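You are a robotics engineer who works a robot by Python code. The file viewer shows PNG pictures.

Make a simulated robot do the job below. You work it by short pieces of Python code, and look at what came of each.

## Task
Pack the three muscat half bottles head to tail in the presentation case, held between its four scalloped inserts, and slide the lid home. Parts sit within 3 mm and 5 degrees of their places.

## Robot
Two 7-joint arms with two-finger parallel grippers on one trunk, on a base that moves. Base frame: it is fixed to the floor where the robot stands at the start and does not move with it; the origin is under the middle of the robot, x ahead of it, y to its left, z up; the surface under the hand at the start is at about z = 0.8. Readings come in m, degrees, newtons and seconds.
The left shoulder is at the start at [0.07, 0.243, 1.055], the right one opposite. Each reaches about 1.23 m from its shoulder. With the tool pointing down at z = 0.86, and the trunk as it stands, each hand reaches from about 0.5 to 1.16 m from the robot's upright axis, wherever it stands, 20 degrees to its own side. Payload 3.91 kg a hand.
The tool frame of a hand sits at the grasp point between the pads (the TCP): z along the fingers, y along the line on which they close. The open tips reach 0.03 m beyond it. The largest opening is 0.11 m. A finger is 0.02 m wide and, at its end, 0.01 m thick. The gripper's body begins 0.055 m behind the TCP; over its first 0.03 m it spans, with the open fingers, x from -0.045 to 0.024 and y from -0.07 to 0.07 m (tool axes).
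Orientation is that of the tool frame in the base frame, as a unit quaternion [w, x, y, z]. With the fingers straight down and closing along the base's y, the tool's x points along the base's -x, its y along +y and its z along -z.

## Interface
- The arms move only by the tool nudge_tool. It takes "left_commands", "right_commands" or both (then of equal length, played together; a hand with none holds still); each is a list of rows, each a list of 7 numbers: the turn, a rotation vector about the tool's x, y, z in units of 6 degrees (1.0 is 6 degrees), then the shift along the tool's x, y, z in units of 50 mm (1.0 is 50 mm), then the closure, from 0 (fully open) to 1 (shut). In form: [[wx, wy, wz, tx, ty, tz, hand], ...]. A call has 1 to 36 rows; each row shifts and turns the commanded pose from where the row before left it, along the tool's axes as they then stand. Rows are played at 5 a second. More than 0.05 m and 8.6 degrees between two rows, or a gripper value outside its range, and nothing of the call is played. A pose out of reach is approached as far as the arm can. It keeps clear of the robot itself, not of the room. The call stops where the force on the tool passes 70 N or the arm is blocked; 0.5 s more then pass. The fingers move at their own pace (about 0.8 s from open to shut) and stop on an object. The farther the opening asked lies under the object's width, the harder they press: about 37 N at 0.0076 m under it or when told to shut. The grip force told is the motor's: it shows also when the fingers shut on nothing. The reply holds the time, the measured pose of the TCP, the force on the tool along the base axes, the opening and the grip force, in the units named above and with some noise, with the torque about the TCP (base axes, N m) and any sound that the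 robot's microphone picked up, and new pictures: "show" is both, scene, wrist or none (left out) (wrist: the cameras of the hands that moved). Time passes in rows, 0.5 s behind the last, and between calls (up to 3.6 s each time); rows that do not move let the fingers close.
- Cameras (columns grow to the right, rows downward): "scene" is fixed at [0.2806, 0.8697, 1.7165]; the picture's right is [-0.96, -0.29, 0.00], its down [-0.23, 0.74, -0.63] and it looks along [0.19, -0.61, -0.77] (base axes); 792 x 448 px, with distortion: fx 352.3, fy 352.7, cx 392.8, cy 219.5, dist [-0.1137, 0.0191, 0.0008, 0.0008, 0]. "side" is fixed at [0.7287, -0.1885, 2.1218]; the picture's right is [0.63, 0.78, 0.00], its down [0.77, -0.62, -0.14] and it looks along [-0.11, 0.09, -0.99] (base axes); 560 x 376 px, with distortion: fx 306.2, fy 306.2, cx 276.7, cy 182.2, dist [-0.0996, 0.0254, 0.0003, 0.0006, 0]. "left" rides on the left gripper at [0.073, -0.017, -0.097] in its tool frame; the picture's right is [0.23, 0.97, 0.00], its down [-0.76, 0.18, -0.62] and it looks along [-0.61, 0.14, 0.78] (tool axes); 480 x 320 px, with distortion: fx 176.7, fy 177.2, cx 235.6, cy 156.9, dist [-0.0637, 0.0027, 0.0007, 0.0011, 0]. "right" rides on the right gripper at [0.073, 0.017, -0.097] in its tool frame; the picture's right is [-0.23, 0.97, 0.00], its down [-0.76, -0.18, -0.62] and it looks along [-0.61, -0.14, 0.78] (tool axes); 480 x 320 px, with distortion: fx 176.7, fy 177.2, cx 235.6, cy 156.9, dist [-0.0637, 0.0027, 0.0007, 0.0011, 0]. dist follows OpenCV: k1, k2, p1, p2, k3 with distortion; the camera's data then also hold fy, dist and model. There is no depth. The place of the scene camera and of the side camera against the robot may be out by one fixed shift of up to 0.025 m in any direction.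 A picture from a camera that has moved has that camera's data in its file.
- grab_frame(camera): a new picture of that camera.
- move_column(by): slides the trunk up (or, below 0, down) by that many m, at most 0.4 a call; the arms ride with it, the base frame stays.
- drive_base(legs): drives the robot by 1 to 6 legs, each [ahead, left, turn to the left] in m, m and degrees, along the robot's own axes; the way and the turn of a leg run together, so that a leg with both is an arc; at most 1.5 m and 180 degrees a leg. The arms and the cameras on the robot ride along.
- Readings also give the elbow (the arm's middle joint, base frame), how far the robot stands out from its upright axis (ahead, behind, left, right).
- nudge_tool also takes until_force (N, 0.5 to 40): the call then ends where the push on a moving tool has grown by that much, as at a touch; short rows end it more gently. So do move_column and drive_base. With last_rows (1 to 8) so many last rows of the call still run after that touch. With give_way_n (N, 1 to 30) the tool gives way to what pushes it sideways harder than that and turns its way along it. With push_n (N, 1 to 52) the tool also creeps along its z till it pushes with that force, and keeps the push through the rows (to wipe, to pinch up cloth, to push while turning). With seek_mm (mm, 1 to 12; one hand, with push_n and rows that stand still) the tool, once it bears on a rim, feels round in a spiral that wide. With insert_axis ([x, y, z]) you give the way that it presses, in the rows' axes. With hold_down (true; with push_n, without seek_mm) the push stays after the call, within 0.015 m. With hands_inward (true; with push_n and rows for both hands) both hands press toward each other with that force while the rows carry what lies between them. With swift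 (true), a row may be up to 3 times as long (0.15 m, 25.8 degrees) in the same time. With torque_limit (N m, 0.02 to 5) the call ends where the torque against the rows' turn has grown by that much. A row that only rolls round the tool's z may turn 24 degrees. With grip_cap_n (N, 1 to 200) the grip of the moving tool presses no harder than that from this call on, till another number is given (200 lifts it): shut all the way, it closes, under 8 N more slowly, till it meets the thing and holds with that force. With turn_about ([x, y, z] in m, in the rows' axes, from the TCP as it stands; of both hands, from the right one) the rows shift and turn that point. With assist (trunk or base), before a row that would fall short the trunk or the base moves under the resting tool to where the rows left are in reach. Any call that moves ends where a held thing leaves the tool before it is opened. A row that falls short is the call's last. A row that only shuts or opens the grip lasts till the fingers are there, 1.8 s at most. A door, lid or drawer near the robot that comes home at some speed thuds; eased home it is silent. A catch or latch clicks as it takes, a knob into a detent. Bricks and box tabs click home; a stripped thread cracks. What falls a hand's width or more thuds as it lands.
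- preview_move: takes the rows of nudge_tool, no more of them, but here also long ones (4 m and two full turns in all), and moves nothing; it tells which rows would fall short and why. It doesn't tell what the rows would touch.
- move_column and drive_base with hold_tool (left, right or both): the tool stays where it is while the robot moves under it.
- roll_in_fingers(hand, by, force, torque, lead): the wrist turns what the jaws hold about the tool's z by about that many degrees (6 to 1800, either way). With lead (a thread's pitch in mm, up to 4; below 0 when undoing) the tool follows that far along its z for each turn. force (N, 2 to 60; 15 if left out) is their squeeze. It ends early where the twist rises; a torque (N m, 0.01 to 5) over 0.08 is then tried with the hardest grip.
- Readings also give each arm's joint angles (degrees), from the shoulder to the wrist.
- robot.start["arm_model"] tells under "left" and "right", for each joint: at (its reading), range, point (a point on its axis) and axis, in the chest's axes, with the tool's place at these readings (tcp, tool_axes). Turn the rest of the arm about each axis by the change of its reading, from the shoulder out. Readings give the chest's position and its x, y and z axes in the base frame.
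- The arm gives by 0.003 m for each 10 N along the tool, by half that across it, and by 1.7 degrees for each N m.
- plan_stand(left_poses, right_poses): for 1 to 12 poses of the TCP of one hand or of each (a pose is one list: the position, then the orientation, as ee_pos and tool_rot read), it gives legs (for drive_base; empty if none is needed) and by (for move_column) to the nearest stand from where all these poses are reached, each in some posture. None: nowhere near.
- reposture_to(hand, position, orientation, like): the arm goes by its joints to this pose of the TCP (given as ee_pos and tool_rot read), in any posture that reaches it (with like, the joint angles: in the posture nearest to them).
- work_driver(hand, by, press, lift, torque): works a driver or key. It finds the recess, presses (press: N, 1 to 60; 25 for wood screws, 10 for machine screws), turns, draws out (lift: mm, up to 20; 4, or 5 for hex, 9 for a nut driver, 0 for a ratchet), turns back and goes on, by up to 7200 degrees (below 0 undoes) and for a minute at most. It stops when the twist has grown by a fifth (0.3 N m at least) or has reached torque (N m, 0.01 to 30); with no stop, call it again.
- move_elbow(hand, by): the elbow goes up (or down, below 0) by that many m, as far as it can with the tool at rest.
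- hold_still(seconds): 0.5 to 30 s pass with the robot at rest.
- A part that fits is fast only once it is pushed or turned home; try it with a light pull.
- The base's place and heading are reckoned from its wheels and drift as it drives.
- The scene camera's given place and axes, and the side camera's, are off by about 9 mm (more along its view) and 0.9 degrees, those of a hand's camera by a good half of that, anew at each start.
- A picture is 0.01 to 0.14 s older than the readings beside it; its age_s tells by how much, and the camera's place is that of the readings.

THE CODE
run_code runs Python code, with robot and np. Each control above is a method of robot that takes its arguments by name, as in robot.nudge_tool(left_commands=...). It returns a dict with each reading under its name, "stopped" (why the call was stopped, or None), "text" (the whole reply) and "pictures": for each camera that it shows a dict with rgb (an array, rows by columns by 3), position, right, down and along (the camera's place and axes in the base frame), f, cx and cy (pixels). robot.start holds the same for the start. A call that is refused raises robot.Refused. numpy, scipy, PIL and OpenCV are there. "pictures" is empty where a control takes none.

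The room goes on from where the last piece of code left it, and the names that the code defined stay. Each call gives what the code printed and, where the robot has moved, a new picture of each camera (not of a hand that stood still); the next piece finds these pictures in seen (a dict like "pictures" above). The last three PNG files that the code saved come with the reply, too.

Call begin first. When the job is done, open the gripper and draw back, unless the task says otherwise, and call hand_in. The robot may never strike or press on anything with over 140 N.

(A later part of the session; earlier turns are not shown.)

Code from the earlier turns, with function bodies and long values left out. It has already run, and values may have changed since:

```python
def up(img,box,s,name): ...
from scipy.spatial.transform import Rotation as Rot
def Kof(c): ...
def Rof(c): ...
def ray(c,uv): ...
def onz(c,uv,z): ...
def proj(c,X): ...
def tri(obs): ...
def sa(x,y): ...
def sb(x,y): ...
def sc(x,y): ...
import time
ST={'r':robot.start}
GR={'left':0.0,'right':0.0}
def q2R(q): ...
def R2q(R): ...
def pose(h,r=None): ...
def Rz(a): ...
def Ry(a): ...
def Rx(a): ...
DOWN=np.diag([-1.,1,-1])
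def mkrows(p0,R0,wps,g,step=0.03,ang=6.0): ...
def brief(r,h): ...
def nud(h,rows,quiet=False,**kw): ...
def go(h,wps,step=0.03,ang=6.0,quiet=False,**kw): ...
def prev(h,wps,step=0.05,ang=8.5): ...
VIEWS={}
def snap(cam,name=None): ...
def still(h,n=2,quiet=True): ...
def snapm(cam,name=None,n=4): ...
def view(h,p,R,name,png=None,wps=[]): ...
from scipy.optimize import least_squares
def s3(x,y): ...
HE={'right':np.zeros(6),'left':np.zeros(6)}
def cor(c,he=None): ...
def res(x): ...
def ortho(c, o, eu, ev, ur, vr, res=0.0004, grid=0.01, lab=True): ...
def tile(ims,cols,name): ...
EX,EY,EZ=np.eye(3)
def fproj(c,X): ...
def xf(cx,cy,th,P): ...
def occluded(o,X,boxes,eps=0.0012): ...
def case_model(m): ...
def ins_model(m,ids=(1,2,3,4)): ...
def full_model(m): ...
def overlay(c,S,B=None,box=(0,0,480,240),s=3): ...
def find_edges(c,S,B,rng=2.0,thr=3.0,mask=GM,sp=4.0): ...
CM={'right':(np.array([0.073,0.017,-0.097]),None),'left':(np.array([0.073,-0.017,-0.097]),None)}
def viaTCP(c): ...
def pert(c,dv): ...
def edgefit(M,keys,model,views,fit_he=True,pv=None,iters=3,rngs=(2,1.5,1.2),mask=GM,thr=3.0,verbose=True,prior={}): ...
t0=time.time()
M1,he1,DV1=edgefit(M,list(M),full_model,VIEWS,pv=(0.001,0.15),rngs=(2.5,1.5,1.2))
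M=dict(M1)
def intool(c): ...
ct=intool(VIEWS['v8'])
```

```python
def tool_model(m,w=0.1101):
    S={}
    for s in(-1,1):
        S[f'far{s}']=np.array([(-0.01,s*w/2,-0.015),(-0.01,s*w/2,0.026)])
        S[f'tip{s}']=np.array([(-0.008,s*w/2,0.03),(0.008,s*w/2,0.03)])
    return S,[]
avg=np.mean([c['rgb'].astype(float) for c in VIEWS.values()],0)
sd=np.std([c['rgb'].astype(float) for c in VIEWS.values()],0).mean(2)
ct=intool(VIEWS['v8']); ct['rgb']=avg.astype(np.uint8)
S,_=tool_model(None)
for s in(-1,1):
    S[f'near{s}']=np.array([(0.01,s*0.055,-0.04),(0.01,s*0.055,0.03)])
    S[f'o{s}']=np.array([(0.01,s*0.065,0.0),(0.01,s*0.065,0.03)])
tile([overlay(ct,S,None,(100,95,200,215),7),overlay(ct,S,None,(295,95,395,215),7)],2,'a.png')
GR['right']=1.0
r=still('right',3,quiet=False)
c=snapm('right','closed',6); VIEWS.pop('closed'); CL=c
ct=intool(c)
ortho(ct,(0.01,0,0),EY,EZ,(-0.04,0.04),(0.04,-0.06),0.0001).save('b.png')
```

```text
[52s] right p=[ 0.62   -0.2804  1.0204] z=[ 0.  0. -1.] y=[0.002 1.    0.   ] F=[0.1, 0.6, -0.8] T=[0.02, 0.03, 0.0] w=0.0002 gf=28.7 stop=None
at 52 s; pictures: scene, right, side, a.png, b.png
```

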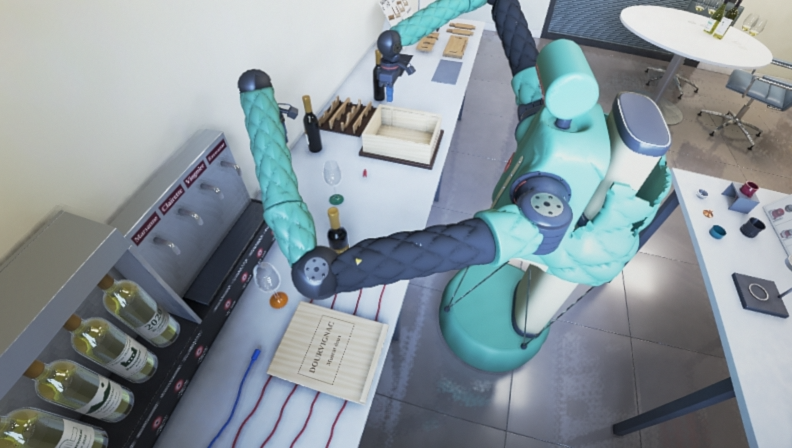

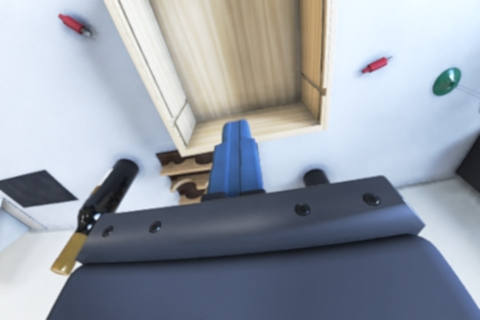

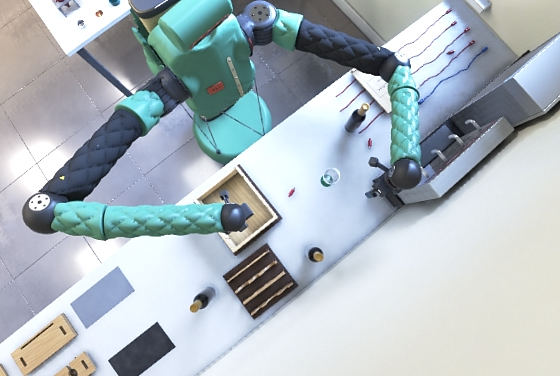

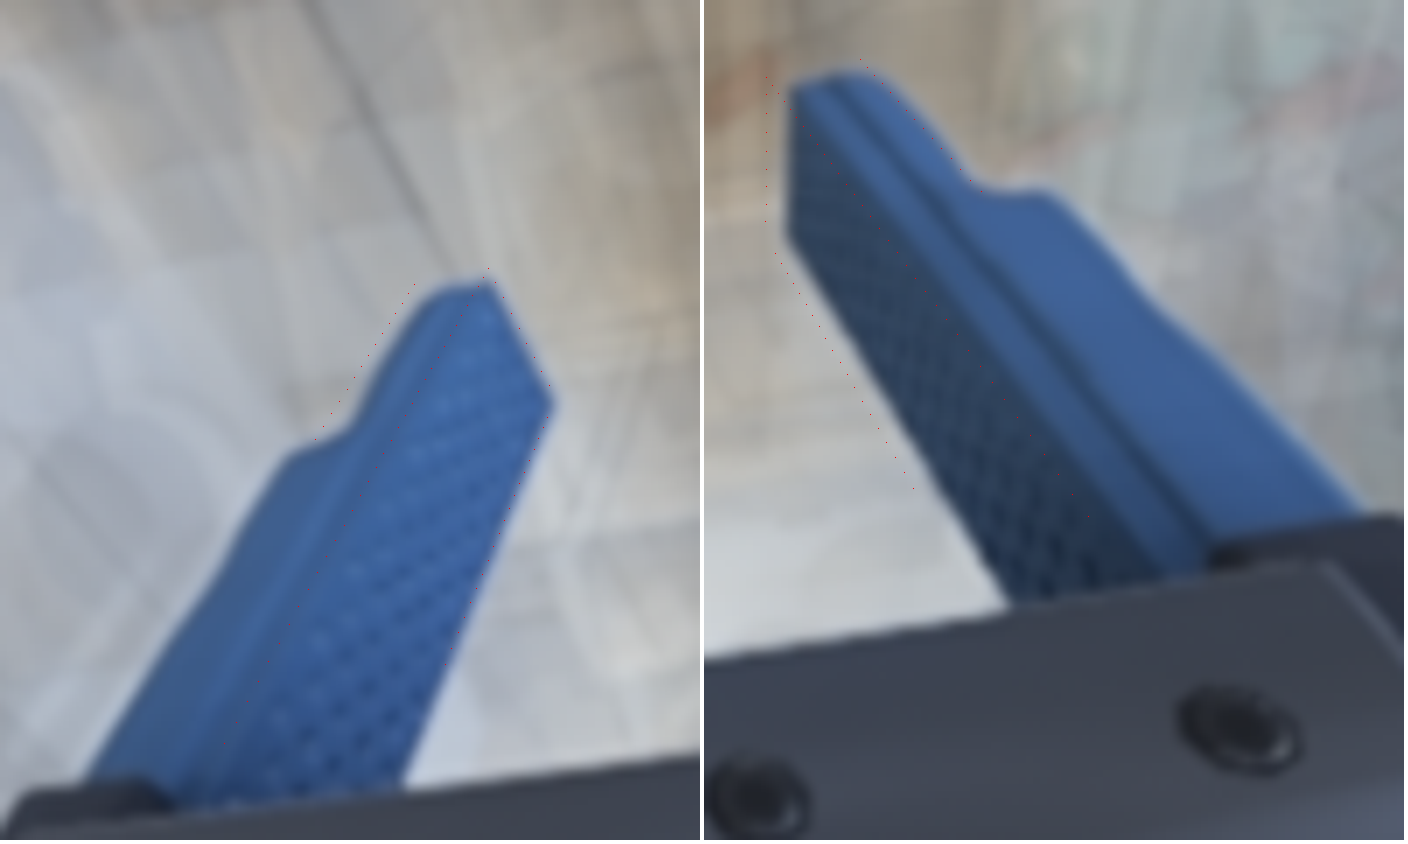

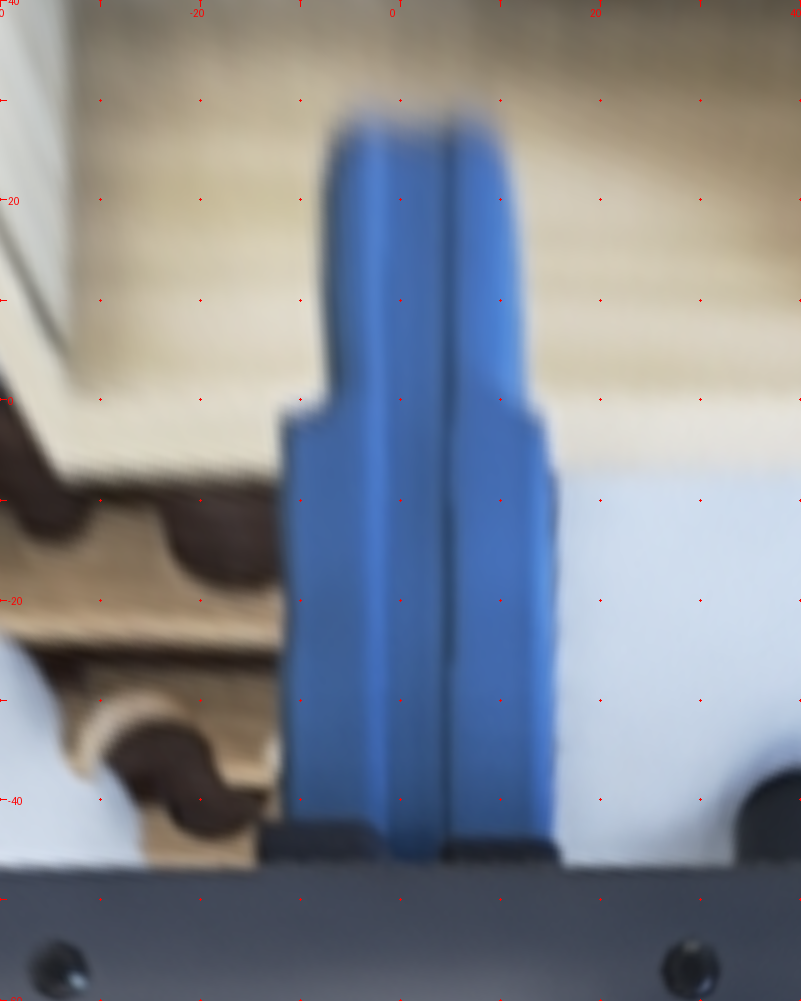

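```python
ct=intool(VIEWS['v8']); ct['rgb']=avg.astype(np.uint8)
S,_=tool_model(None)
FE=find_edges(ct,S,[],4,3,None,3)
FE=[(S[k][0]+t*(S[k][1]-S[k][0]),p,n) for k,t,p,n,g in FE]
for z in(-0.035,-0.02,0,0.02):
    p=fproj(ct,np.array([0.01,0.0018,z]));tg=fproj(ct,np.array([0.01,0.0018,z+.001]))-p;tg/=np.linalg.norm(tg)
    FE+=[(np.array([0.01,0,z]),p,np.array([-tg[1],tg[0]]))]*3
FX,FP,FN=[np.array(a) for a in zip(*FE)]
def fres(he):
    t,Rm=CM['right'];d=dict(ct);d['position']=t+Rm@he[:3]; d['right'],d['down'],d['along']=(Rm@Rot.from_rotvec(he[3:]).as_matrix()).T
    return ((fproj(d,FX)-FP)*FN).sum(1)
h0=HE['right'].copy()
s=least_squares(lambda h:np.r_[fres(h),(h[3:]-h0[3:])/np.radians(0.15)*1.0,(h[:3]-h0[:3])/0.002],h0,x_scale=0.003)
print(fres(h0).round(1));print(fres(s.x).round(1)); print(CM['right'][0]+CM['right'][1]@s.x[:3],np.degrees(s.x[3:]),np.degrees(h0[3:]))
hF=s.x.copy()
HE['right']=hF
M3,_,DV3=edgefit(M,list(M),full_model,{v:viaTCP(c) for v,c in VIEWS.items()},fit_he=False,pv=(0.001,0.15),rngs=(3,1.5,1.2))
M4,_,DV4=edgefit(M,list(M),full_model,VIEWS,fit_he=False,pv=(0.001,0.15),rngs=(3,1.5,1.2))
```

```text
[-0.5 -0.5 -0.4 -0.3 -0.4 -0.3 -0.2 -0.2 -0.3 -0.2 -0.1 -0.1  0.5  0.5  0.5  0.5  0.4 -3.2 -3.  -3.  -3.  -2.9 -2.9 -2.9 -2.7 -2.6 -2.6 -2.6 -2.5 -3.  -3.
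 -3.  -3.  -3.  -3.  -3.5 -3.5 -3.5 -3.1 -3.1 -3.1 -2.7 -2.7 -2.7 -2.3 -2.3 -2.3]
[ 0.2  0.2  0.3  0.4  0.3  0.3  0.4  0.4  0.3  0.3  0.4  0.4  0.4  0.4  0.5  0.5  0.4  0.2  0.2  0.2  0.1  0.1  0.1 -0.   0.1  0.1  0.   0.   0.   0.1  0.2
  0.2  0.2  0.3  0.3 -0.5 -0.5 -0.5 -0.5 -0.5 -0.5 -0.5 -0.5 -0.5 -0.5 -0.5 -0.5]
[ 0.0712  0.0147 -0.0945] [-0.2183  0.2903 -0.532 ] [-0.2365  0.1097 -0.5036]
rms {'v0': (302, 0.34), 'v1': (195, 0.46), 'v2': (237, 0.37), 'v3': (315, 0.26), 'v4': (217, 0.44), 'v5': (374, 0.29), 'v6': (361, 0.4), 'v7': (282, 0.37), 'v8': (171, 0.29), 'v9': (272, 0.34), 'v10': (404, 0.25), 'v11': (307, 0.33), 'v12': (166, 0.39), 'v13': (217, 0.32)} med 0.176
{'cx': 563.78, 'cy': -275.24, 'th': 0.12, 'L': 268.91, 'W': 223.3, 'H': 897.74, 'ts': 13.31, 'tf': 11.58, 'tn': 11.29, 'zf': 817.1, 'Hn': 885.77, 'a': -77.43, 'b': 77.1, 'wa': 10.66, 'wb': 6.7, 'tA': 11.02, 'tB': 6.69, 'il': 204.79, 'hU': 843.66, 'hL': 843.48, 'x1': 776.32, 'y1': -381.68, 'th1': -1.51, 'x2': 830.11, 'y2': -383.23, 'th2': -1.57, 'x3': 883.24, 'y3': -384.5, 'th3': -1.77, 'x4': 937.07, 'y4': -385.71, 'th4': -1.87}
[[ 0.5   0.72 -0.34 -0.07  0.06  0.01]
 [-0.44  2.6  -0.7  -0.85 -0.06  0.07]
 [ 0.35  0.32  0.7  -0.14  0.18  0.29]
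 [-0.88 -0.13 -1.69 -0.11 -0.07  0.02]
 [ 0.67 -2.86  0.03  0.07 -0.09  0.04]
 [-0.62 -3.04  0.42  0.18 -0.14 -0.14]
 [ 2.09 -0.1   0.84 -0.04  0.26  0.16]
 [ 0.37 -0.23  0.63  0.75  0.08 -0.09]
 [-1.08  1.1   0.49  0.25  0.02 -0.01]
 [-1.29 -1.71 -0.36  0.31  0.01 -0.09]
 [-0.27 -0.27 -1.26 -0.05 -0.16  0.02]
 [ 0.3  -0.76 -0.06  0.24 -0.06  0.08]
 [ 0.43  2.38  0.05 -0.7   0.03  0.05]
 [-0.1   1.    0.01 -0.41 -0.03 -0.02]]
rms {'v0': (307, 0.35), 'v1': (191, 0.47), 'v2': (234, 0.38), 'v3': (317, 0.25), 'v4': (182, 0.35), 'v5': (378, 0.3), 'v6': (357, 0.4), 'v7': (277, 0.35), 'v8': (171, 0.29), 'v9': (274, 0.34), 'v10': (394, 0.26), 'v11': (307, 0.33), 'v12': (167, 0.39), 'v13': (215, 0.32)} med 0.168
{'cx': 564.28, 'cy': -274.58, 'th': 0.14, 'L': 269.63, 'W': 223.64, 'H': 897.04, 'ts': 13.23, 'tf': 11.59, 'tn': 11.38, 'zf': 816.2, 'Hn': 885.06, 'a': -77.8, 'b': 77.31, 'wa': 10.24, 'wb': 6.7, 'tA': 11.05, 'tB': 6.71, 'il': 205.19, 'hU': 842.86, 'hL': 842.68, 'x1': 777.41, 'y1': -381.71, 'th1': -1.53, 'x2': 831.37, 'y2': -382.94, 'th2': -1.59, 'x3': 884.66, 'y3': -383.94, 'th3': -1.78, 'x4': 938.59, 'y4': -385.77, 'th4': -1.86}
[[ 0.76  0.93  0.28 -0.13  0.09 -0.09]
 [ 0.42  3.85 -1.46 -0.98 -0.1   0.07]
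 [ 0.61  0.31  0.93 -0.17  0.24  0.27]
 [-0.16 -1.62  0.29 -0.   -0.02 -0.07]
 [ 0.09 -0.42 -3.94  0.39 -0.26  0.44]
 [-0.16 -3.76 -0.37  0.19  0.    0.  ]
 [ 1.11 -1.17 -1.52  0.    0.21  0.17]
 [ 0.36 -0.28  0.25  0.63  0.14 -0.1 ]
 [-0.74  1.87  0.6   0.13  0.02  0.03]
 [-1.09 -0.95 -0.34  0.13 -0.08 -0.  ]
 [-1.2   0.82 -1.37  0.06  0.01 -0.01]
 [-0.5  -0.97  0.24  0.34 -0.18  0.08]
 [ 1.64  3.81  0.32 -0.64  0.02  0.02]
 [-1.19  0.34  1.25 -0.42 -0.03 -0.02]]
at 52 s; pictures: none, as the robot has not moved
```

```python
for k in M: M[k]=(M3[k]+M4[k])/2
M['th']=0.0
for i in range(1,5): M[f'th{i}']=np.radians(-1.85)
def width(h,w): GR[h]=float(np.clip(1-w/0.11,0,1))
def fine(h,p,R,tol=0.0005,atol=0.2,n=4,**kw):
    p=np.array(p,float)
    for i in range(n):
        pc,Rc=pose(h); e=np.linalg.norm(p-pc);a=np.degrees(Rot.from_matrix(Rc.T@R).magnitude())
        if e<tol and a<atol: break
        rows=mkrows(pc,Rc,[(p,R)],GR[h],0.01,3)+[[0,0,0,0,0,0,GR[h]]]
        r=nud(h,rows,True,**kw)
        if r['stopped']: break
    pc,Rc=pose(h); print('fine err mm',((pc-p)*1000).round(1),'deg',Rot.from_matrix(Rc@R.T).as_rotvec(degrees=True).round(2),'it',i,end=' | ');brief(ST['r'],h)
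width('right',0.034)
Rg=Rz(90-1.85)@DOWN
pg=xf(M['x2'],M['y2'],M['th2'],(0,-0.028,0.846))
go('right',[(pg+[0,0,0.12],Rg),(pg+[0,0,0.045],Rg)])
fine('right',pg+[0,0,0.045],Rg)
c=snapm('right','g2');S,B=full_model(M);overlay(c,S,B).save('a.png')
```

```text
[56s] right p=[ 0.8307 -0.4106  0.8893] z=[ 0.006  0.003 -1.   ] y=[-0.999  0.034 -0.006] F=[0.7, -0.7, 0.3] T=[0.01, -0.02, -0.02] w=0.034 gf=0.1 stop=None
fine err mm [ 0.7  0.3 -0.8] deg [0.33 0.48 0.07] it 3 | [59s] right p=[ 0.8305 -0.4108  0.8902] z=[-0.008  0.006 -1.   ] y=[-0.999  0.031  0.009] F=[0.8, 0.0, -0.3] T=[0.0, 0.0, -0.02] w=0.034 gf=0.1 stop=None
at 59 s; pictures: scene, right, side, a.png
```

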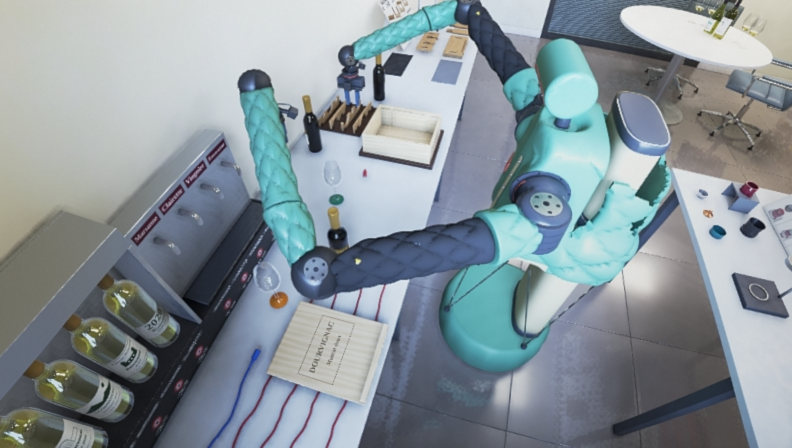

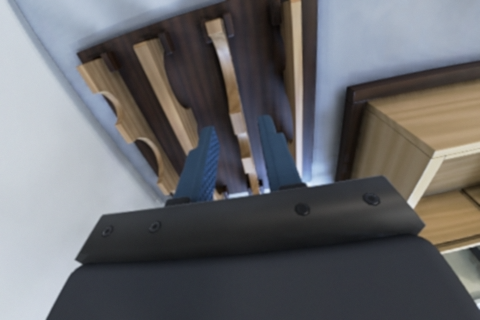

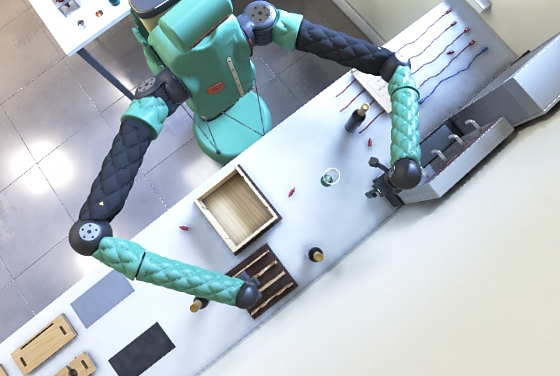

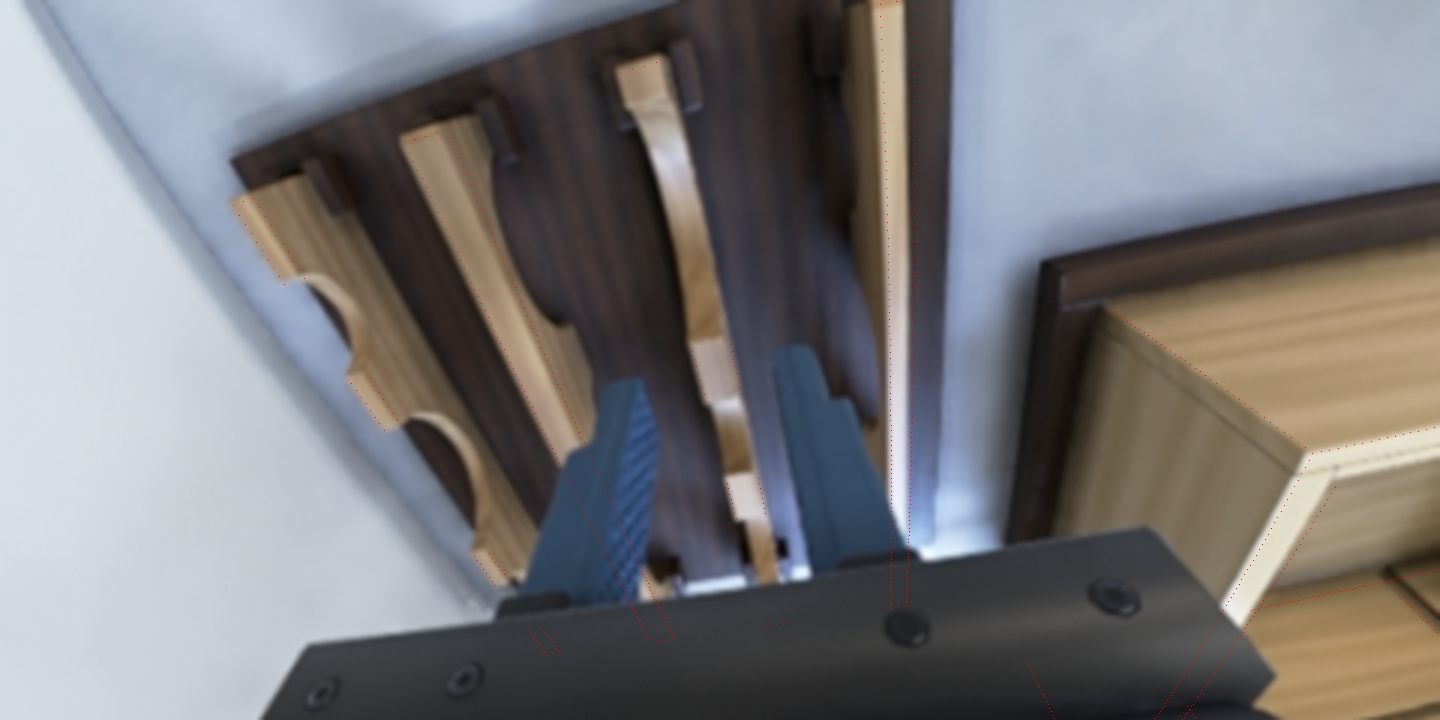

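```python
def rel(h,d=(0,0,0),rv=(0,0,0),n=1,hold=0,quiet=True,about=None,**kw):
    p,R=pose(h); R1=Rot.from_rotvec(np.radians(rv)).as_matrix()@R; p1=p+np.array(d,float)
    if about is not None: p1=p1+(R1@R.T-np.eye(3))@(p-np.array(about))
    L=max(np.linalg.norm(p1-p),1e-9); A=max(np.linalg.norm(rv),1e-9)
    rows=mkrows(p,R,[(p1,R1)],GR[h],L/n*1.0001 if L>1e-8 else 1,A/n*1.0001 if A>1e-8 else 1)+[[0,0,0,0,0,0,GR[h]]]*hold
    return nud(h,rows,quiet,**kw)
def camtool(c):
    t,Rm=CM[c['hand']]; R=Rof(c)@Rm.T; return c['position']-R@t,R
def show(h,p0,R0):
    p,R=pose(h);c=snap(h);pc,Rc=camtool(c)
    print(((p-p0)*1000).round(1),Rot.from_matrix(R@R0.T).as_rotvec(degrees=True).round(2),'| cam',((pc-p0)*1000).round(1),Rot.from_matrix(Rc@R0.T).as_rotvec(degrees=True).round(2),ST['r'][h+'_joint angles'])
p0=pg+[0,0,0.045]
show('right',p0,Rg)
for d in [0,0,.5,.5,.5,.5,-.5,-.5,-.5,-.5,-.5,-.5,.5,.5]:
    rel('right',(d/1000,0,0)); print(d,end=' ');show('right',p0,Rg)
```

```text
[ 0.7  0.3 -0.8] [0.33 0.48 0.07] | cam [ 1.2 -0.9 -1.7] [0.25 0.37 0.01] [-56.2, 131.3, 43.8, 93.1, 111.8, -70.5, -56.4]
0 [ 1.6  0.4 -0.9] [0.33 0.48 0.07] | cam [ 1.2  0.2 -1. ] [ 0.29  0.56 -0.06] [-56.2, 131.4, 43.8, 93.0, 111.9, -70.5, -56.5]
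0 [ 1.6  0.4 -0.8] [0.33 0.48 0.07] | cam [ 1.2  0.2 -0.9] [ 0.28  0.56 -0.06] [-56.2, 131.4, 43.8, 93.0, 111.9, -70.5, -56.5]
0.5 [ 1.6  0.4 -0.8] [0.33 0.48 0.07] | cam [ 1.2  0.2 -0.9] [ 0.28  0.55 -0.06] [-56.2, 131.4, 43.8, 93.0, 111.9, -70.5, -56.5]
0.5 [ 1.2  0.4 -0.2] [0.33 0.48 0.07] | cam [ 2.9  0.4 -0.7] [ 0.32  0.53 -0.08] [-56.3, 131.5, 43.8, 92.9, 111.9, -70.5, -56.5]
0.5 [ 2.9  1.  -0.7] [ 0.25  0.4  -0.01] | cam [ 3.5  0.7 -0.1] [0.2  0.44 0.07] [-56.4, 131.6, 43.8, 92.7, 112.0, -70.5, -56.6]
0.5 [ 2.9  1.1 -0.8] [0.25 0.56 0.07] | cam [ 3.5  0.7 -0.2] [0.19 0.45 0.07] [-56.4, 131.6, 43.8, 92.7, 111.9, -70.5, -56.6]
-0.5 [ 2.9  1.1 -0.8] [0.25 0.56 0.07] | cam [ 3.5  0.7 -0.1] [0.19 0.44 0.07] [-56.4, 131.5, 43.8, 92.8, 111.9, -70.5, -56.6]
-0.5 [ 2.9  1.1 -0.8] [0.25 0.56 0.07] | cam [ 3.5  0.7 -0.2] [0.19 0.44 0.07] [-56.4, 131.5, 43.8, 92.8, 111.9, -70.5, -56.6]
-0.5 [ 2.6 -0.4 -1.3] [0.25 0.56 0.07] | cam [ 1.8 -0.1 -1.2] [ 0.24  0.53 -0.08] [-56.3, 131.4, 43.8, 92.9, 111.9, -70.5, -56.5]
-0.5 [ 2.5  1.1 -1.1] [0.25 0.56 0.07] | cam [ 2.6  0.6 -1.3] [0.22 0.56 0.02] [-56.3, 131.4, 43.8, 93.0, 111.9, -70.5, -56.4]
-0.5 [ 2.5  1.1 -1. ] [0.25 0.56 0.07] | cam [ 2.7  0.6 -1.2] [0.22 0.56 0.02] [-56.3, 131.4, 43.8, 93.0, 111.9, -70.5, -56.4]
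-0.5 [ 0.2  0.8 -0.9] [0.25 0.56 0.07] | cam [ 2.2  0.7 -0.9] [ 0.23  0.38 -0.06] [-56.2, 131.3, 43.7, 93.2, 111.8, -70.5, -56.4]
0.5 [ 0.2  0.9 -0.8] [0.25 0.56 0.07] | cam [ 2.1  0.7 -0.8] [ 0.24  0.39 -0.06] [-56.2, 131.3, 43.7, 93.2, 111.8, -70.5, -56.4]
0.5 [ 0.9  0.6 -0.3] [0.25 0.56 0.07] | cam [ 1.6  1.5 -1.3] [0.26 0.44 0.06] [-56.2, 131.4, 43.8, 93.0, 111.9, -70.5, -56.4]
at 64 s; pictures: scene, side
```

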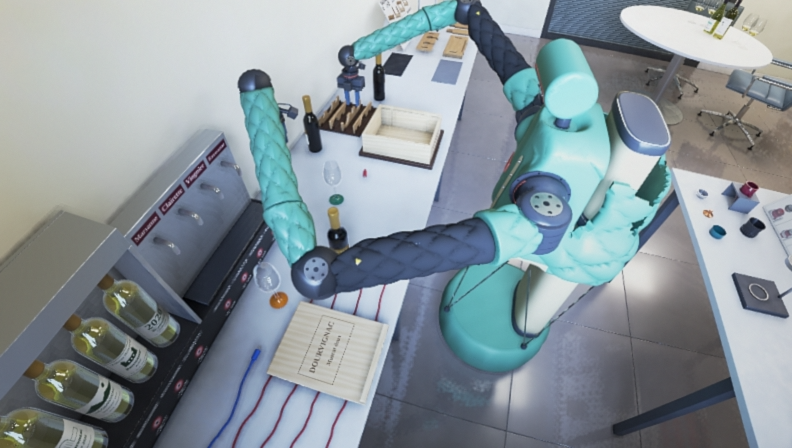

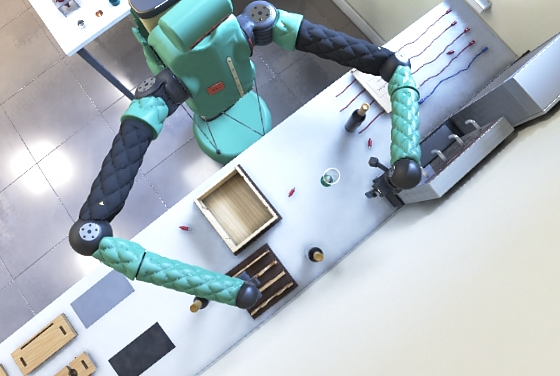

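```python
c=snap('left');CM['left']=(np.array([0.073,-0.017,-0.0975]),c['tR'].T@Rof(c))
def meas(h):
    p,R=pose(h);pc,Rc=camtool(snap(h))
    return (p+pc)/2,Rot.from_matrix([R,Rc]).mean().as_matrix()
CMD={h:meas(h) for h in('left','right')}
def upd(h,r,target,gain=0.3,quiet=False):
    pm,Rm_=meas(h)
    if r['stopped'] or target is None: CMD[h]=(pm,Rm_); e=None
    else:
        p,R=target; e=pm-p; rv=Rot.from_matrix(Rm_@R.T).as_rotvec()
        if np.linalg.norm(e)>0.008 or np.linalg.norm(rv)>0.05: gain=1.0; print('!! far from target')
        CMD[h]=(p+gain*e,Rot.from_rotvec(gain*rv).as_matrix()@R)
    if not quiet:
        if e is not None: print('err',(e*1000).round(1),np.degrees(rv).round(2),end=' ')
        brief(r,h)
    for l in r['text'].split('\n'):
        if not l.startswith(('clock','left_','right_','right joints','left joints','trunk travel','robot x','stands out','chest')): print('   >>',l)
def go(h,wps,step=0.03,ang=6.0,quiet=False,hold=1,gain=0.3,**kw):
    p,R=CMD[h]; W=[];Rl=R
    for a,b in wps:
        Rl=Rl if b is None else b; W.append((np.array(a,float),Rl))
    rows=mkrows(p,R,W,GR[h],step,ang)+[[0,0,0,0,0,0,GR[h]]]*hold
    r=nud(h,rows,True,**kw); upd(h,r,W[-1],gain,quiet); return r
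def mv(h,d=(0,0,0),rv=(0,0,0),about=None,**kw):
    p,R=CMD[h];R1=Rot.from_rotvec(np.radians(rv)).as_matrix()@R;p1=p+np.array(d,float)
    if about is not None: p1=p1+(R1@R.T-np.eye(3))@(p-np.array(about))
    return go(h,[(p1,R1)],**kw)
def grip(h,w,n=3,**kw):
    width(h,w); r=nud(h,[[0,0,0,0,0,0,GR[h]]]*n,True,**kw); upd(h,r,CMD[h],0.0); return r
def snapm(cam,name=None,n=4):
    cs=[snap(cam) for i in range(n)]
    c=dict(cs[-1]); c['rgb']=np.clip(np.mean([x['rgb'].astype(float) for x in cs],0)+.5,0,255).astype(np.uint8)
    if cam in CMD:
        p,R=CMD[cam];t,Rm=CM[cam]; c['position']=p+R@t; c['right'],c['down'],c['along']=(R@Rm).T; c['tp'],c['tR']=p.copy(),R.copy()
    if name: V2[name]=c
    return c
V2={'g2':VIEWS.pop('g2')}
go('right',[(pg+[0,0,0.06],Rg)]);go('right',[(pg+[0,0,0.04],Rg)]);go('right',[(pg+[0,0,0.02],Rg)],step=0.01)
go('right',[(pg,Rg)],step=0.005,until_force=5)
c=snapm('right','g2b');S,B=full_model(M);overlay(c,S,B).save('a.png')
```

```text
err [ 0.6 -0.4 -0.4] [ 0.06 -0.08  0.02] [65s] right p=[ 0.8299 -0.4115  0.9059] z=[ 0.001  0.001 -1.   ] y=[-1.     0.031 -0.001] F=[0.1, -0.8, 0.0] T=[0.01, 0.02, 0.05] w=0.034 gf=0.1 stop=None
err [ 0.3 -0.8 -0.1] [ 0.04 -0.08  0.04] [66s] right p=[ 0.8293 -0.4121  0.8863] z=[ 0.001  0.001 -1.   ] y=[-1.     0.031 -0.001] F=[0.0, -0.1, 0.2] T=[0.02, -0.03, 0.0] w=0.034 gf=0.1 stop=None
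err [-1.  -0.4 -0.2] [ 0.09 -0.1   0.03] [66s] right p=[ 0.8283 -0.4119  0.8659] z=[ 0.001  0.001 -1.   ] y=[-1.     0.031 -0.001] F=[0.2, 0.3, -0.5] T=[0.0, 0.03, -0.02] w=0.034 gf=0.1 stop=None
err [ 1.6 -0.3 -0.7] [-0.01 -0.08  0.03] [68s] right p=[ 0.8309 -0.4116  0.8454] z=[ 0.001 -0.001 -1.   ] y=[-1.     0.031 -0.001] F=[-0.2, -0.2, -0.8] T=[0.02, -0.02, -0.03] w=0.034 gf=0.0 stop=None
at 68 s; pictures: scene, right, side, a.png
```

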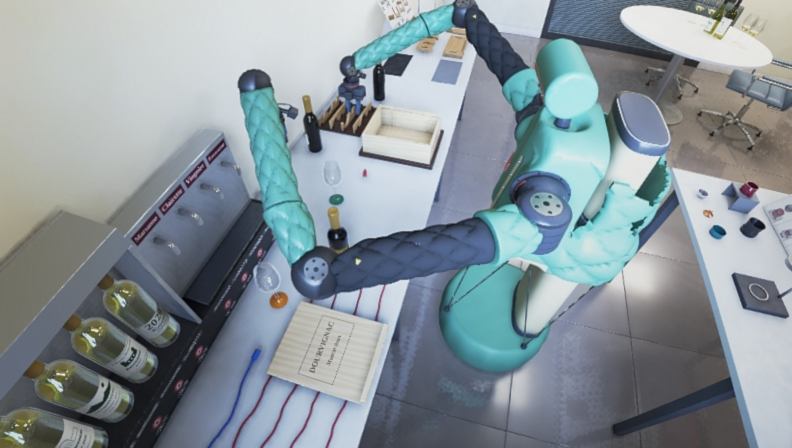

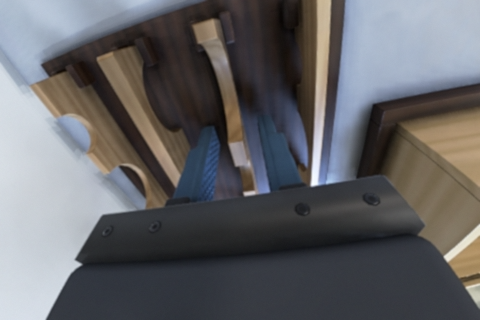

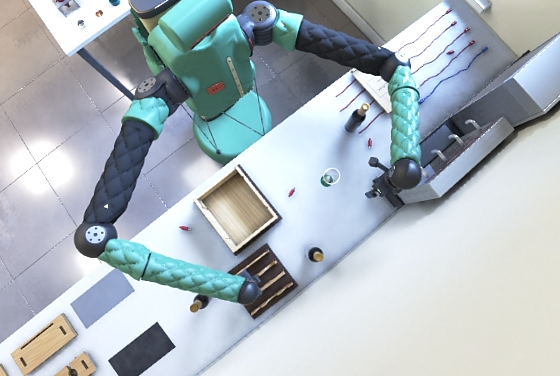

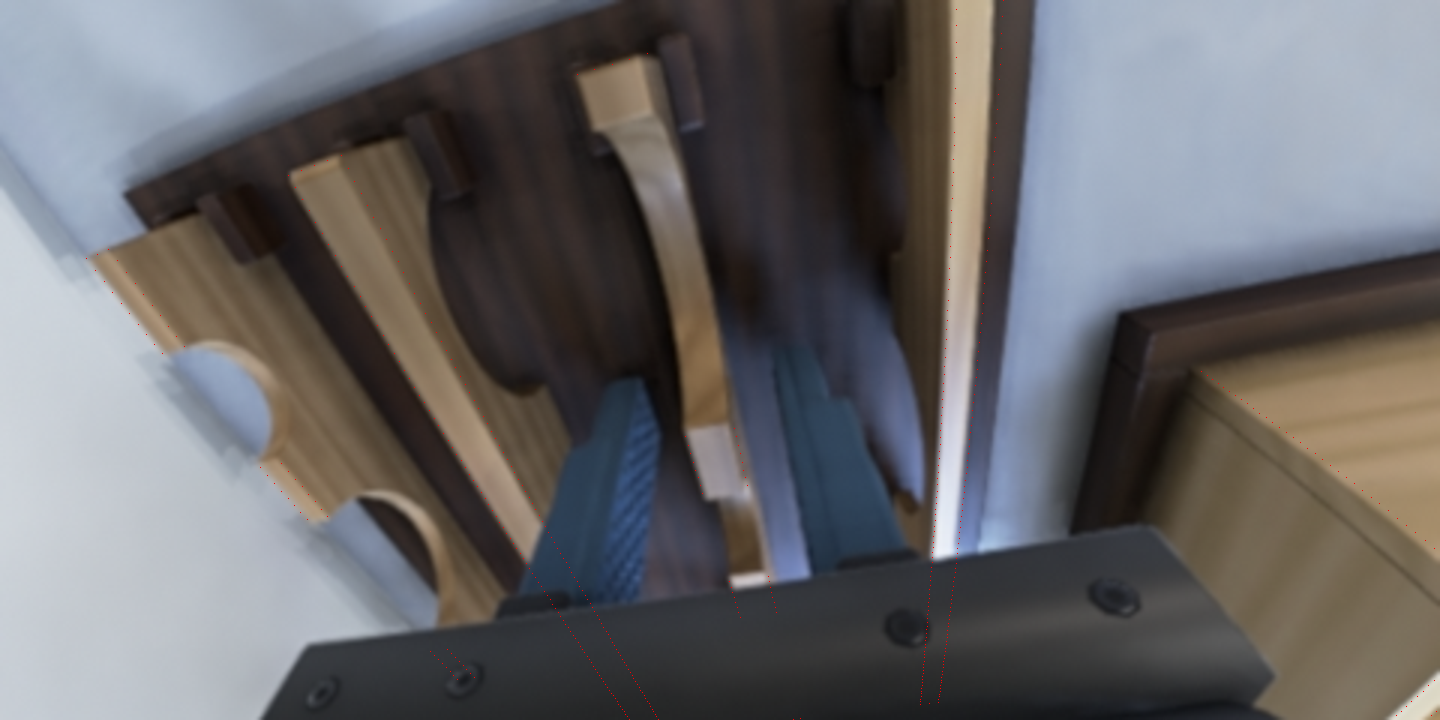

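```python
mv('right',(0.0008,0,0))
grip('right',0.014); grip('right',0.0)
c=snapm('right','g2c'); PG=CMD['right']
mv('right',(0,0,0.02),step=0.004,until_force=8)
mv('right',(0,0,0.09),step=0.02,hold=3)
c=snapm('right','h2'); up(c['rgb'],(0,0,480,240),3,'a.png')
```

```text
err [ 0.2 -0.4 -0.2] [ 0.04 -0.04  0.04] [68s] right p=[ 0.8312 -0.4122  0.8458] z=[ 0.001  0.001 -1.   ] y=[-1.     0.031 -0.001] F=[0.3, 0.2, -0.3] T=[0.02, 0.02, 0.0] w=0.034 gf=0.1 stop=None
err [ 0.1 -0.4 -0.2] [0.02 0.05 0.03] [70s] right p=[ 0.8311 -0.4123  0.8457] z=[ 0.  0. -1.] y=[-1.     0.031  0.   ] F=[0.0, 0.2, 0.5] T=[-0.04, -0.02, 0.04] w=0.0141 gf=0.0 stop=None
err [ 0.3 -1.  -0.3] [-0.02  0.15  0.01] [71s] right p=[ 0.8309 -0.4124  0.8458] z=[-0.003  0.    -1.   ] y=[-1.     0.031  0.003] F=[-0.4, 0.4, 0.2] T=[-0.06, -0.01, 0.01] w=0.0094 gf=37.4 stop=None
err [0.2 0.3 0.4] [0.12 0.08 0.03] [72s] right p=[ 0.8305 -0.4114  0.8664] z=[-0.001  0.001 -1.   ] y=[-1.     0.031  0.001] F=[-0.3, -0.1, 0.0] T=[0.0, -0.01, 0.02] w=0.0094 gf=37.0 stop=None
err [ 1.3 -1.2  0.2] [0.06 0.06 0.04] [74s] right p=[ 0.8317 -0.4131  0.9558] z=[-0.001  0.001 -1.   ] y=[-1.     0.031  0.001] F=[0.0, 1.0, 0.1] T=[-0.01, -0.02, 0.04] w=0.0094 gf=37.0 stop=None
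at 74 s; pictures: scene, right, side, a.png
```

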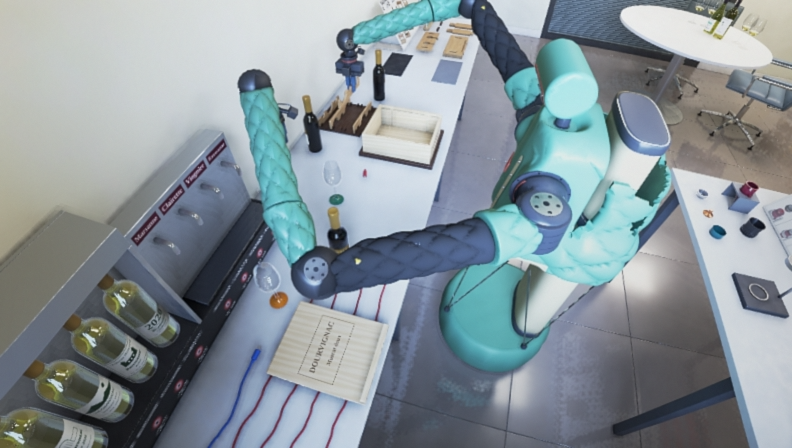

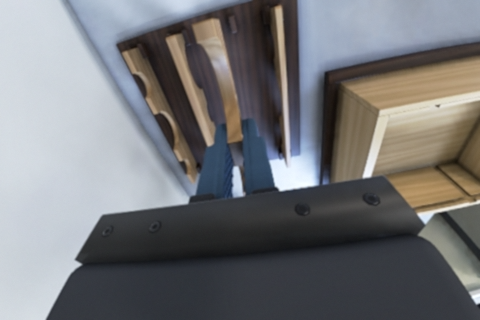

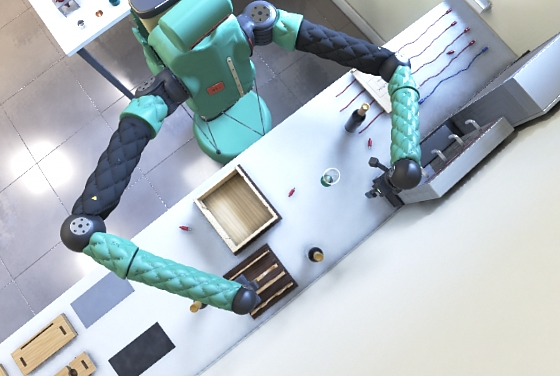

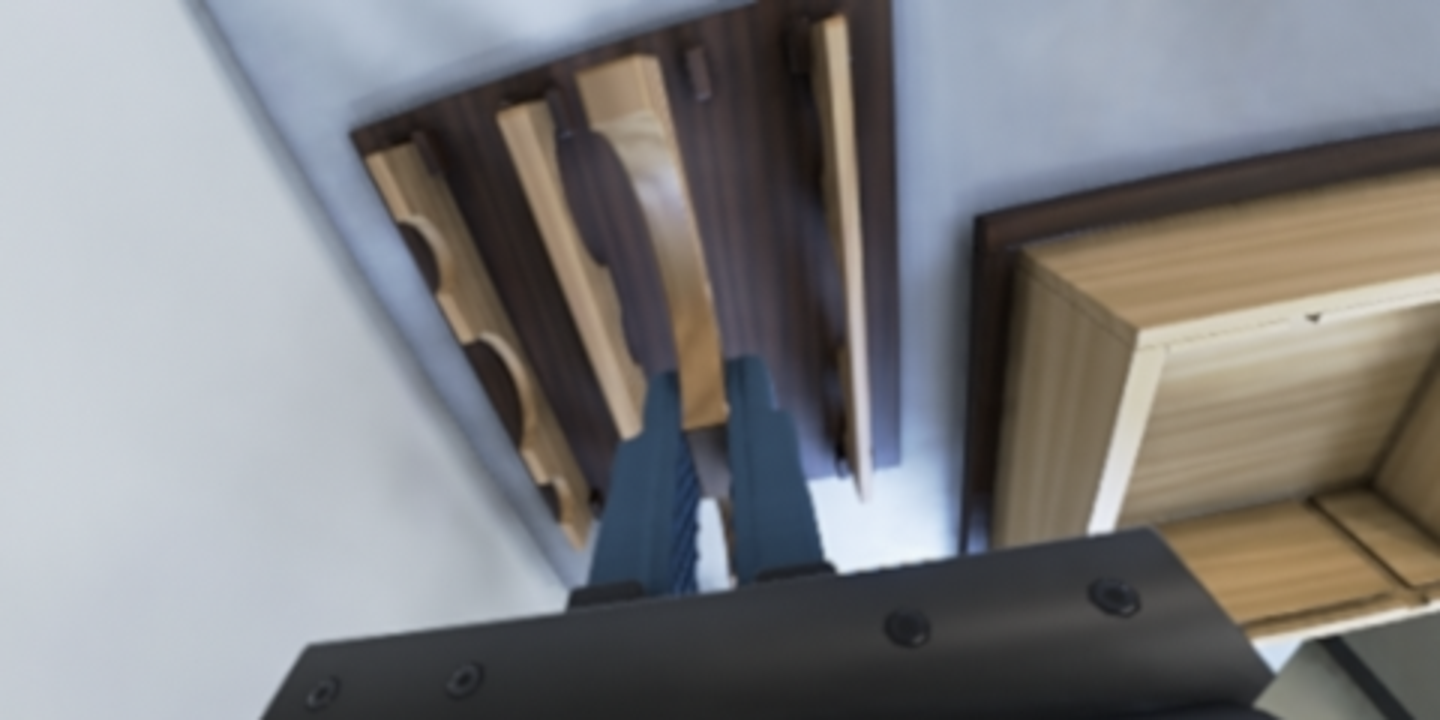

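```python
R90=Rz(90)@DOWN
pa=np.array([M['cx']+M['a'],M['cy']-0.028,0.946])
go('right',[((0.83,-0.40,0.985),R90),(pa+[0,0,0.04],R90)],step=0.025)
go('right',[(pa+[0,0,0.02],R90)],step=0.01);go('right',[(pa+[0,0,0.01],R90)],step=0.01);go('right',[(pa,R90)],step=0.005,until_force=4)
c=snapm('right','a2',6);S,B=case_model(M);overlay(c,S,B).save('a.png')
ct=intool(c)
ortho(ct,(0,0,0.003),EY,EX,(-0.03,0.03),(0.095,0.0),0.00012).save('b.png')
ortho(c,(0,0,0.8975),EX,EY,(0.42,0.58),(-0.33,-0.40),0.00012).save('c.png')
```

```text
err [ 0.3  0.  -2. ] [-0.33 -0.04  0.02] [78s] right p=[ 0.4864 -0.3029  0.9842] z=[ 0.001 -0.007 -1.   ] y=[-1.    -0.    -0.001] F=[-0.5, -0.5, -0.4] T=[-0.01, 0.0, 0.02] w=0.0094 gf=37.1 stop=None
err [-0.3 -0.3  0.6] [-0.25 -0.12 -0.  ] [79s] right p=[ 0.4862 -0.3043  0.9659] z=[ 0.003 -0.006 -1.   ] y=[-1.    -0.    -0.003] F=[0.2, 0.5, 0.5] T=[-0.05, 0.02, -0.03] w=0.0094 gf=37.0 stop=None
err [-0.3 -0.6  0.2] [ 0.29  0.2  -0.04] [79s] right p=[ 0.4857 -0.304   0.9556] z=[-0.004  0.004 -1.   ] y=[-1.    -0.     0.004] F=[0.1, -0.3, -0.2] T=[-0.01, 0.02, -0.03] w=0.0094 gf=37.0 stop=None
err [-0.9  0.7  0. ] [ 0.27  0.09 -0.  ] [80s] right p=[ 0.485  -0.3025  0.9464] z=[-0.001  0.004 -1.   ] y=[-1.    -0.     0.001] F=[0.6, 0.1, 0.5] T=[-0.01, -0.01, 0.01] w=0.0094 gf=37.2 stop=None
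at 80 s; pictures: scene, right, side, a.png, b.png, c.png
```

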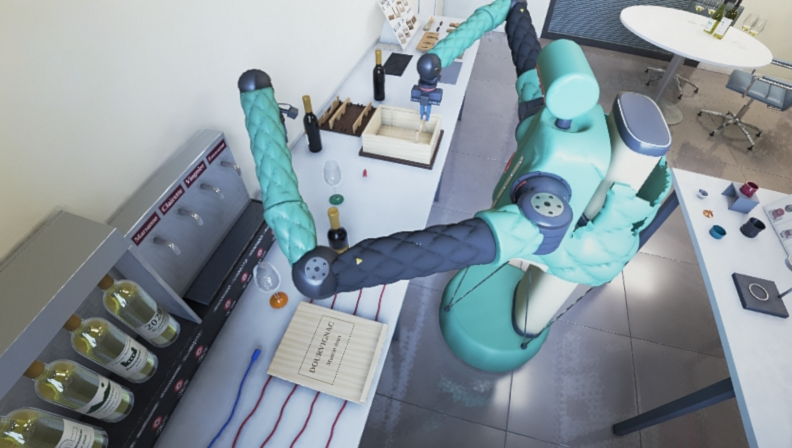

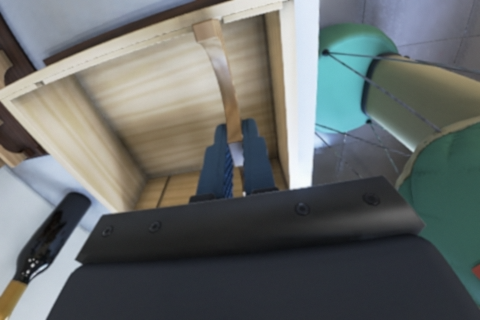

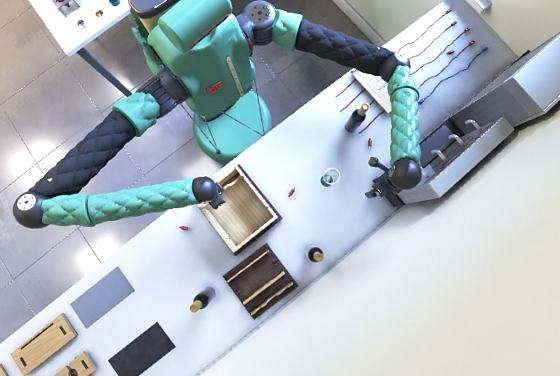

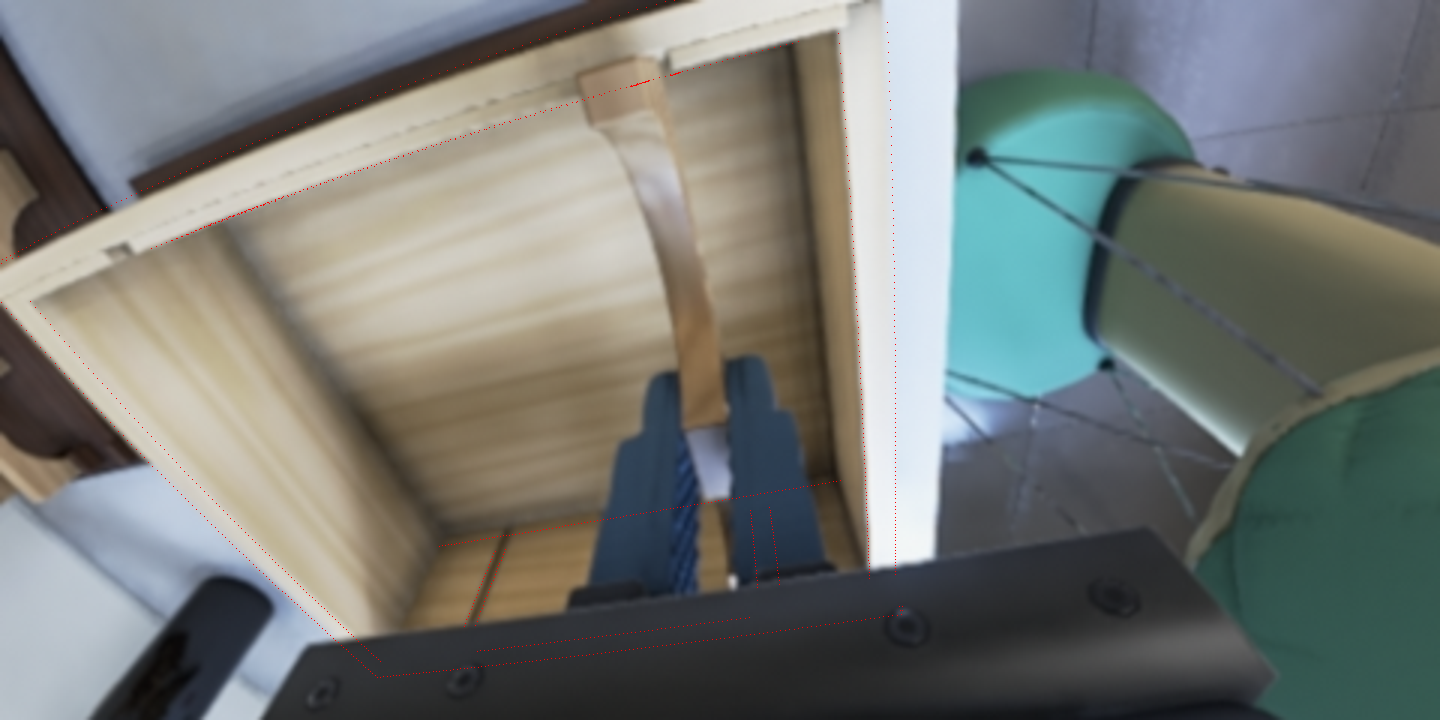

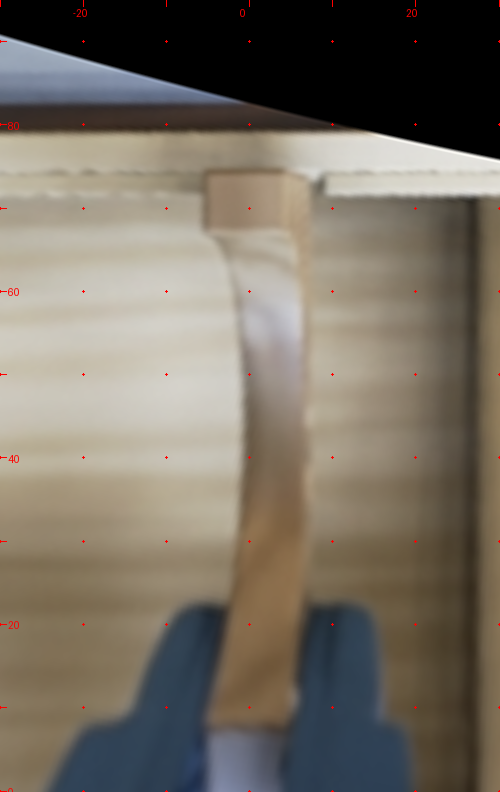

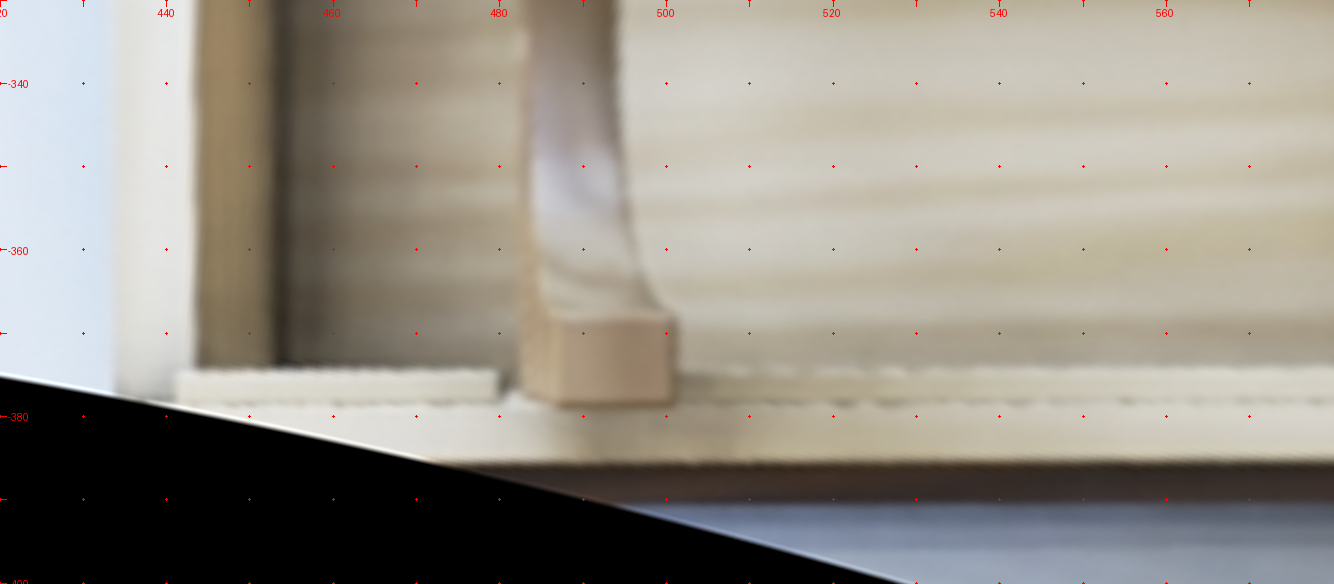

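```python
go('right',[(pa+[0,0,-0.016],R90)],step=0.002,until_force=3,gain=0.1)
if not ST['r']['stopped']: go('right',[(pa+[0,0,-0.035],R90)],step=0.002,until_force=3,gain=0.1)
c=snapm('right','a2b',4);up(c['rgb'],(120,0,360,160),5,'a.png')
```

```text
err [ 0.2  1.6 -0.2] [-0.16  0.02 -0.03] [82s] right p=[ 0.4855 -0.301   0.9307] z=[ 0.    -0.003 -1.   ] y=[-1.  0.  0.] F=[-0.4, 0.1, 0.2] T=[0.0, -0.04, 0.02] w=0.0094 gf=36.7 stop=None
err [-0.5 -0.1 -0.8] [-0.14 -0.02  0.01] [85s] right p=[ 0.4857 -0.3036  0.9105] z=[ 0.    -0.003 -1.   ] y=[-1.  0.  0.] F=[0.3, -0.6, -0.1] T=[0.02, 0.01, 0.03] w=0.0094 gf=36.7 stop=None
at 85 s; pictures: scene, right, side, a.png
```

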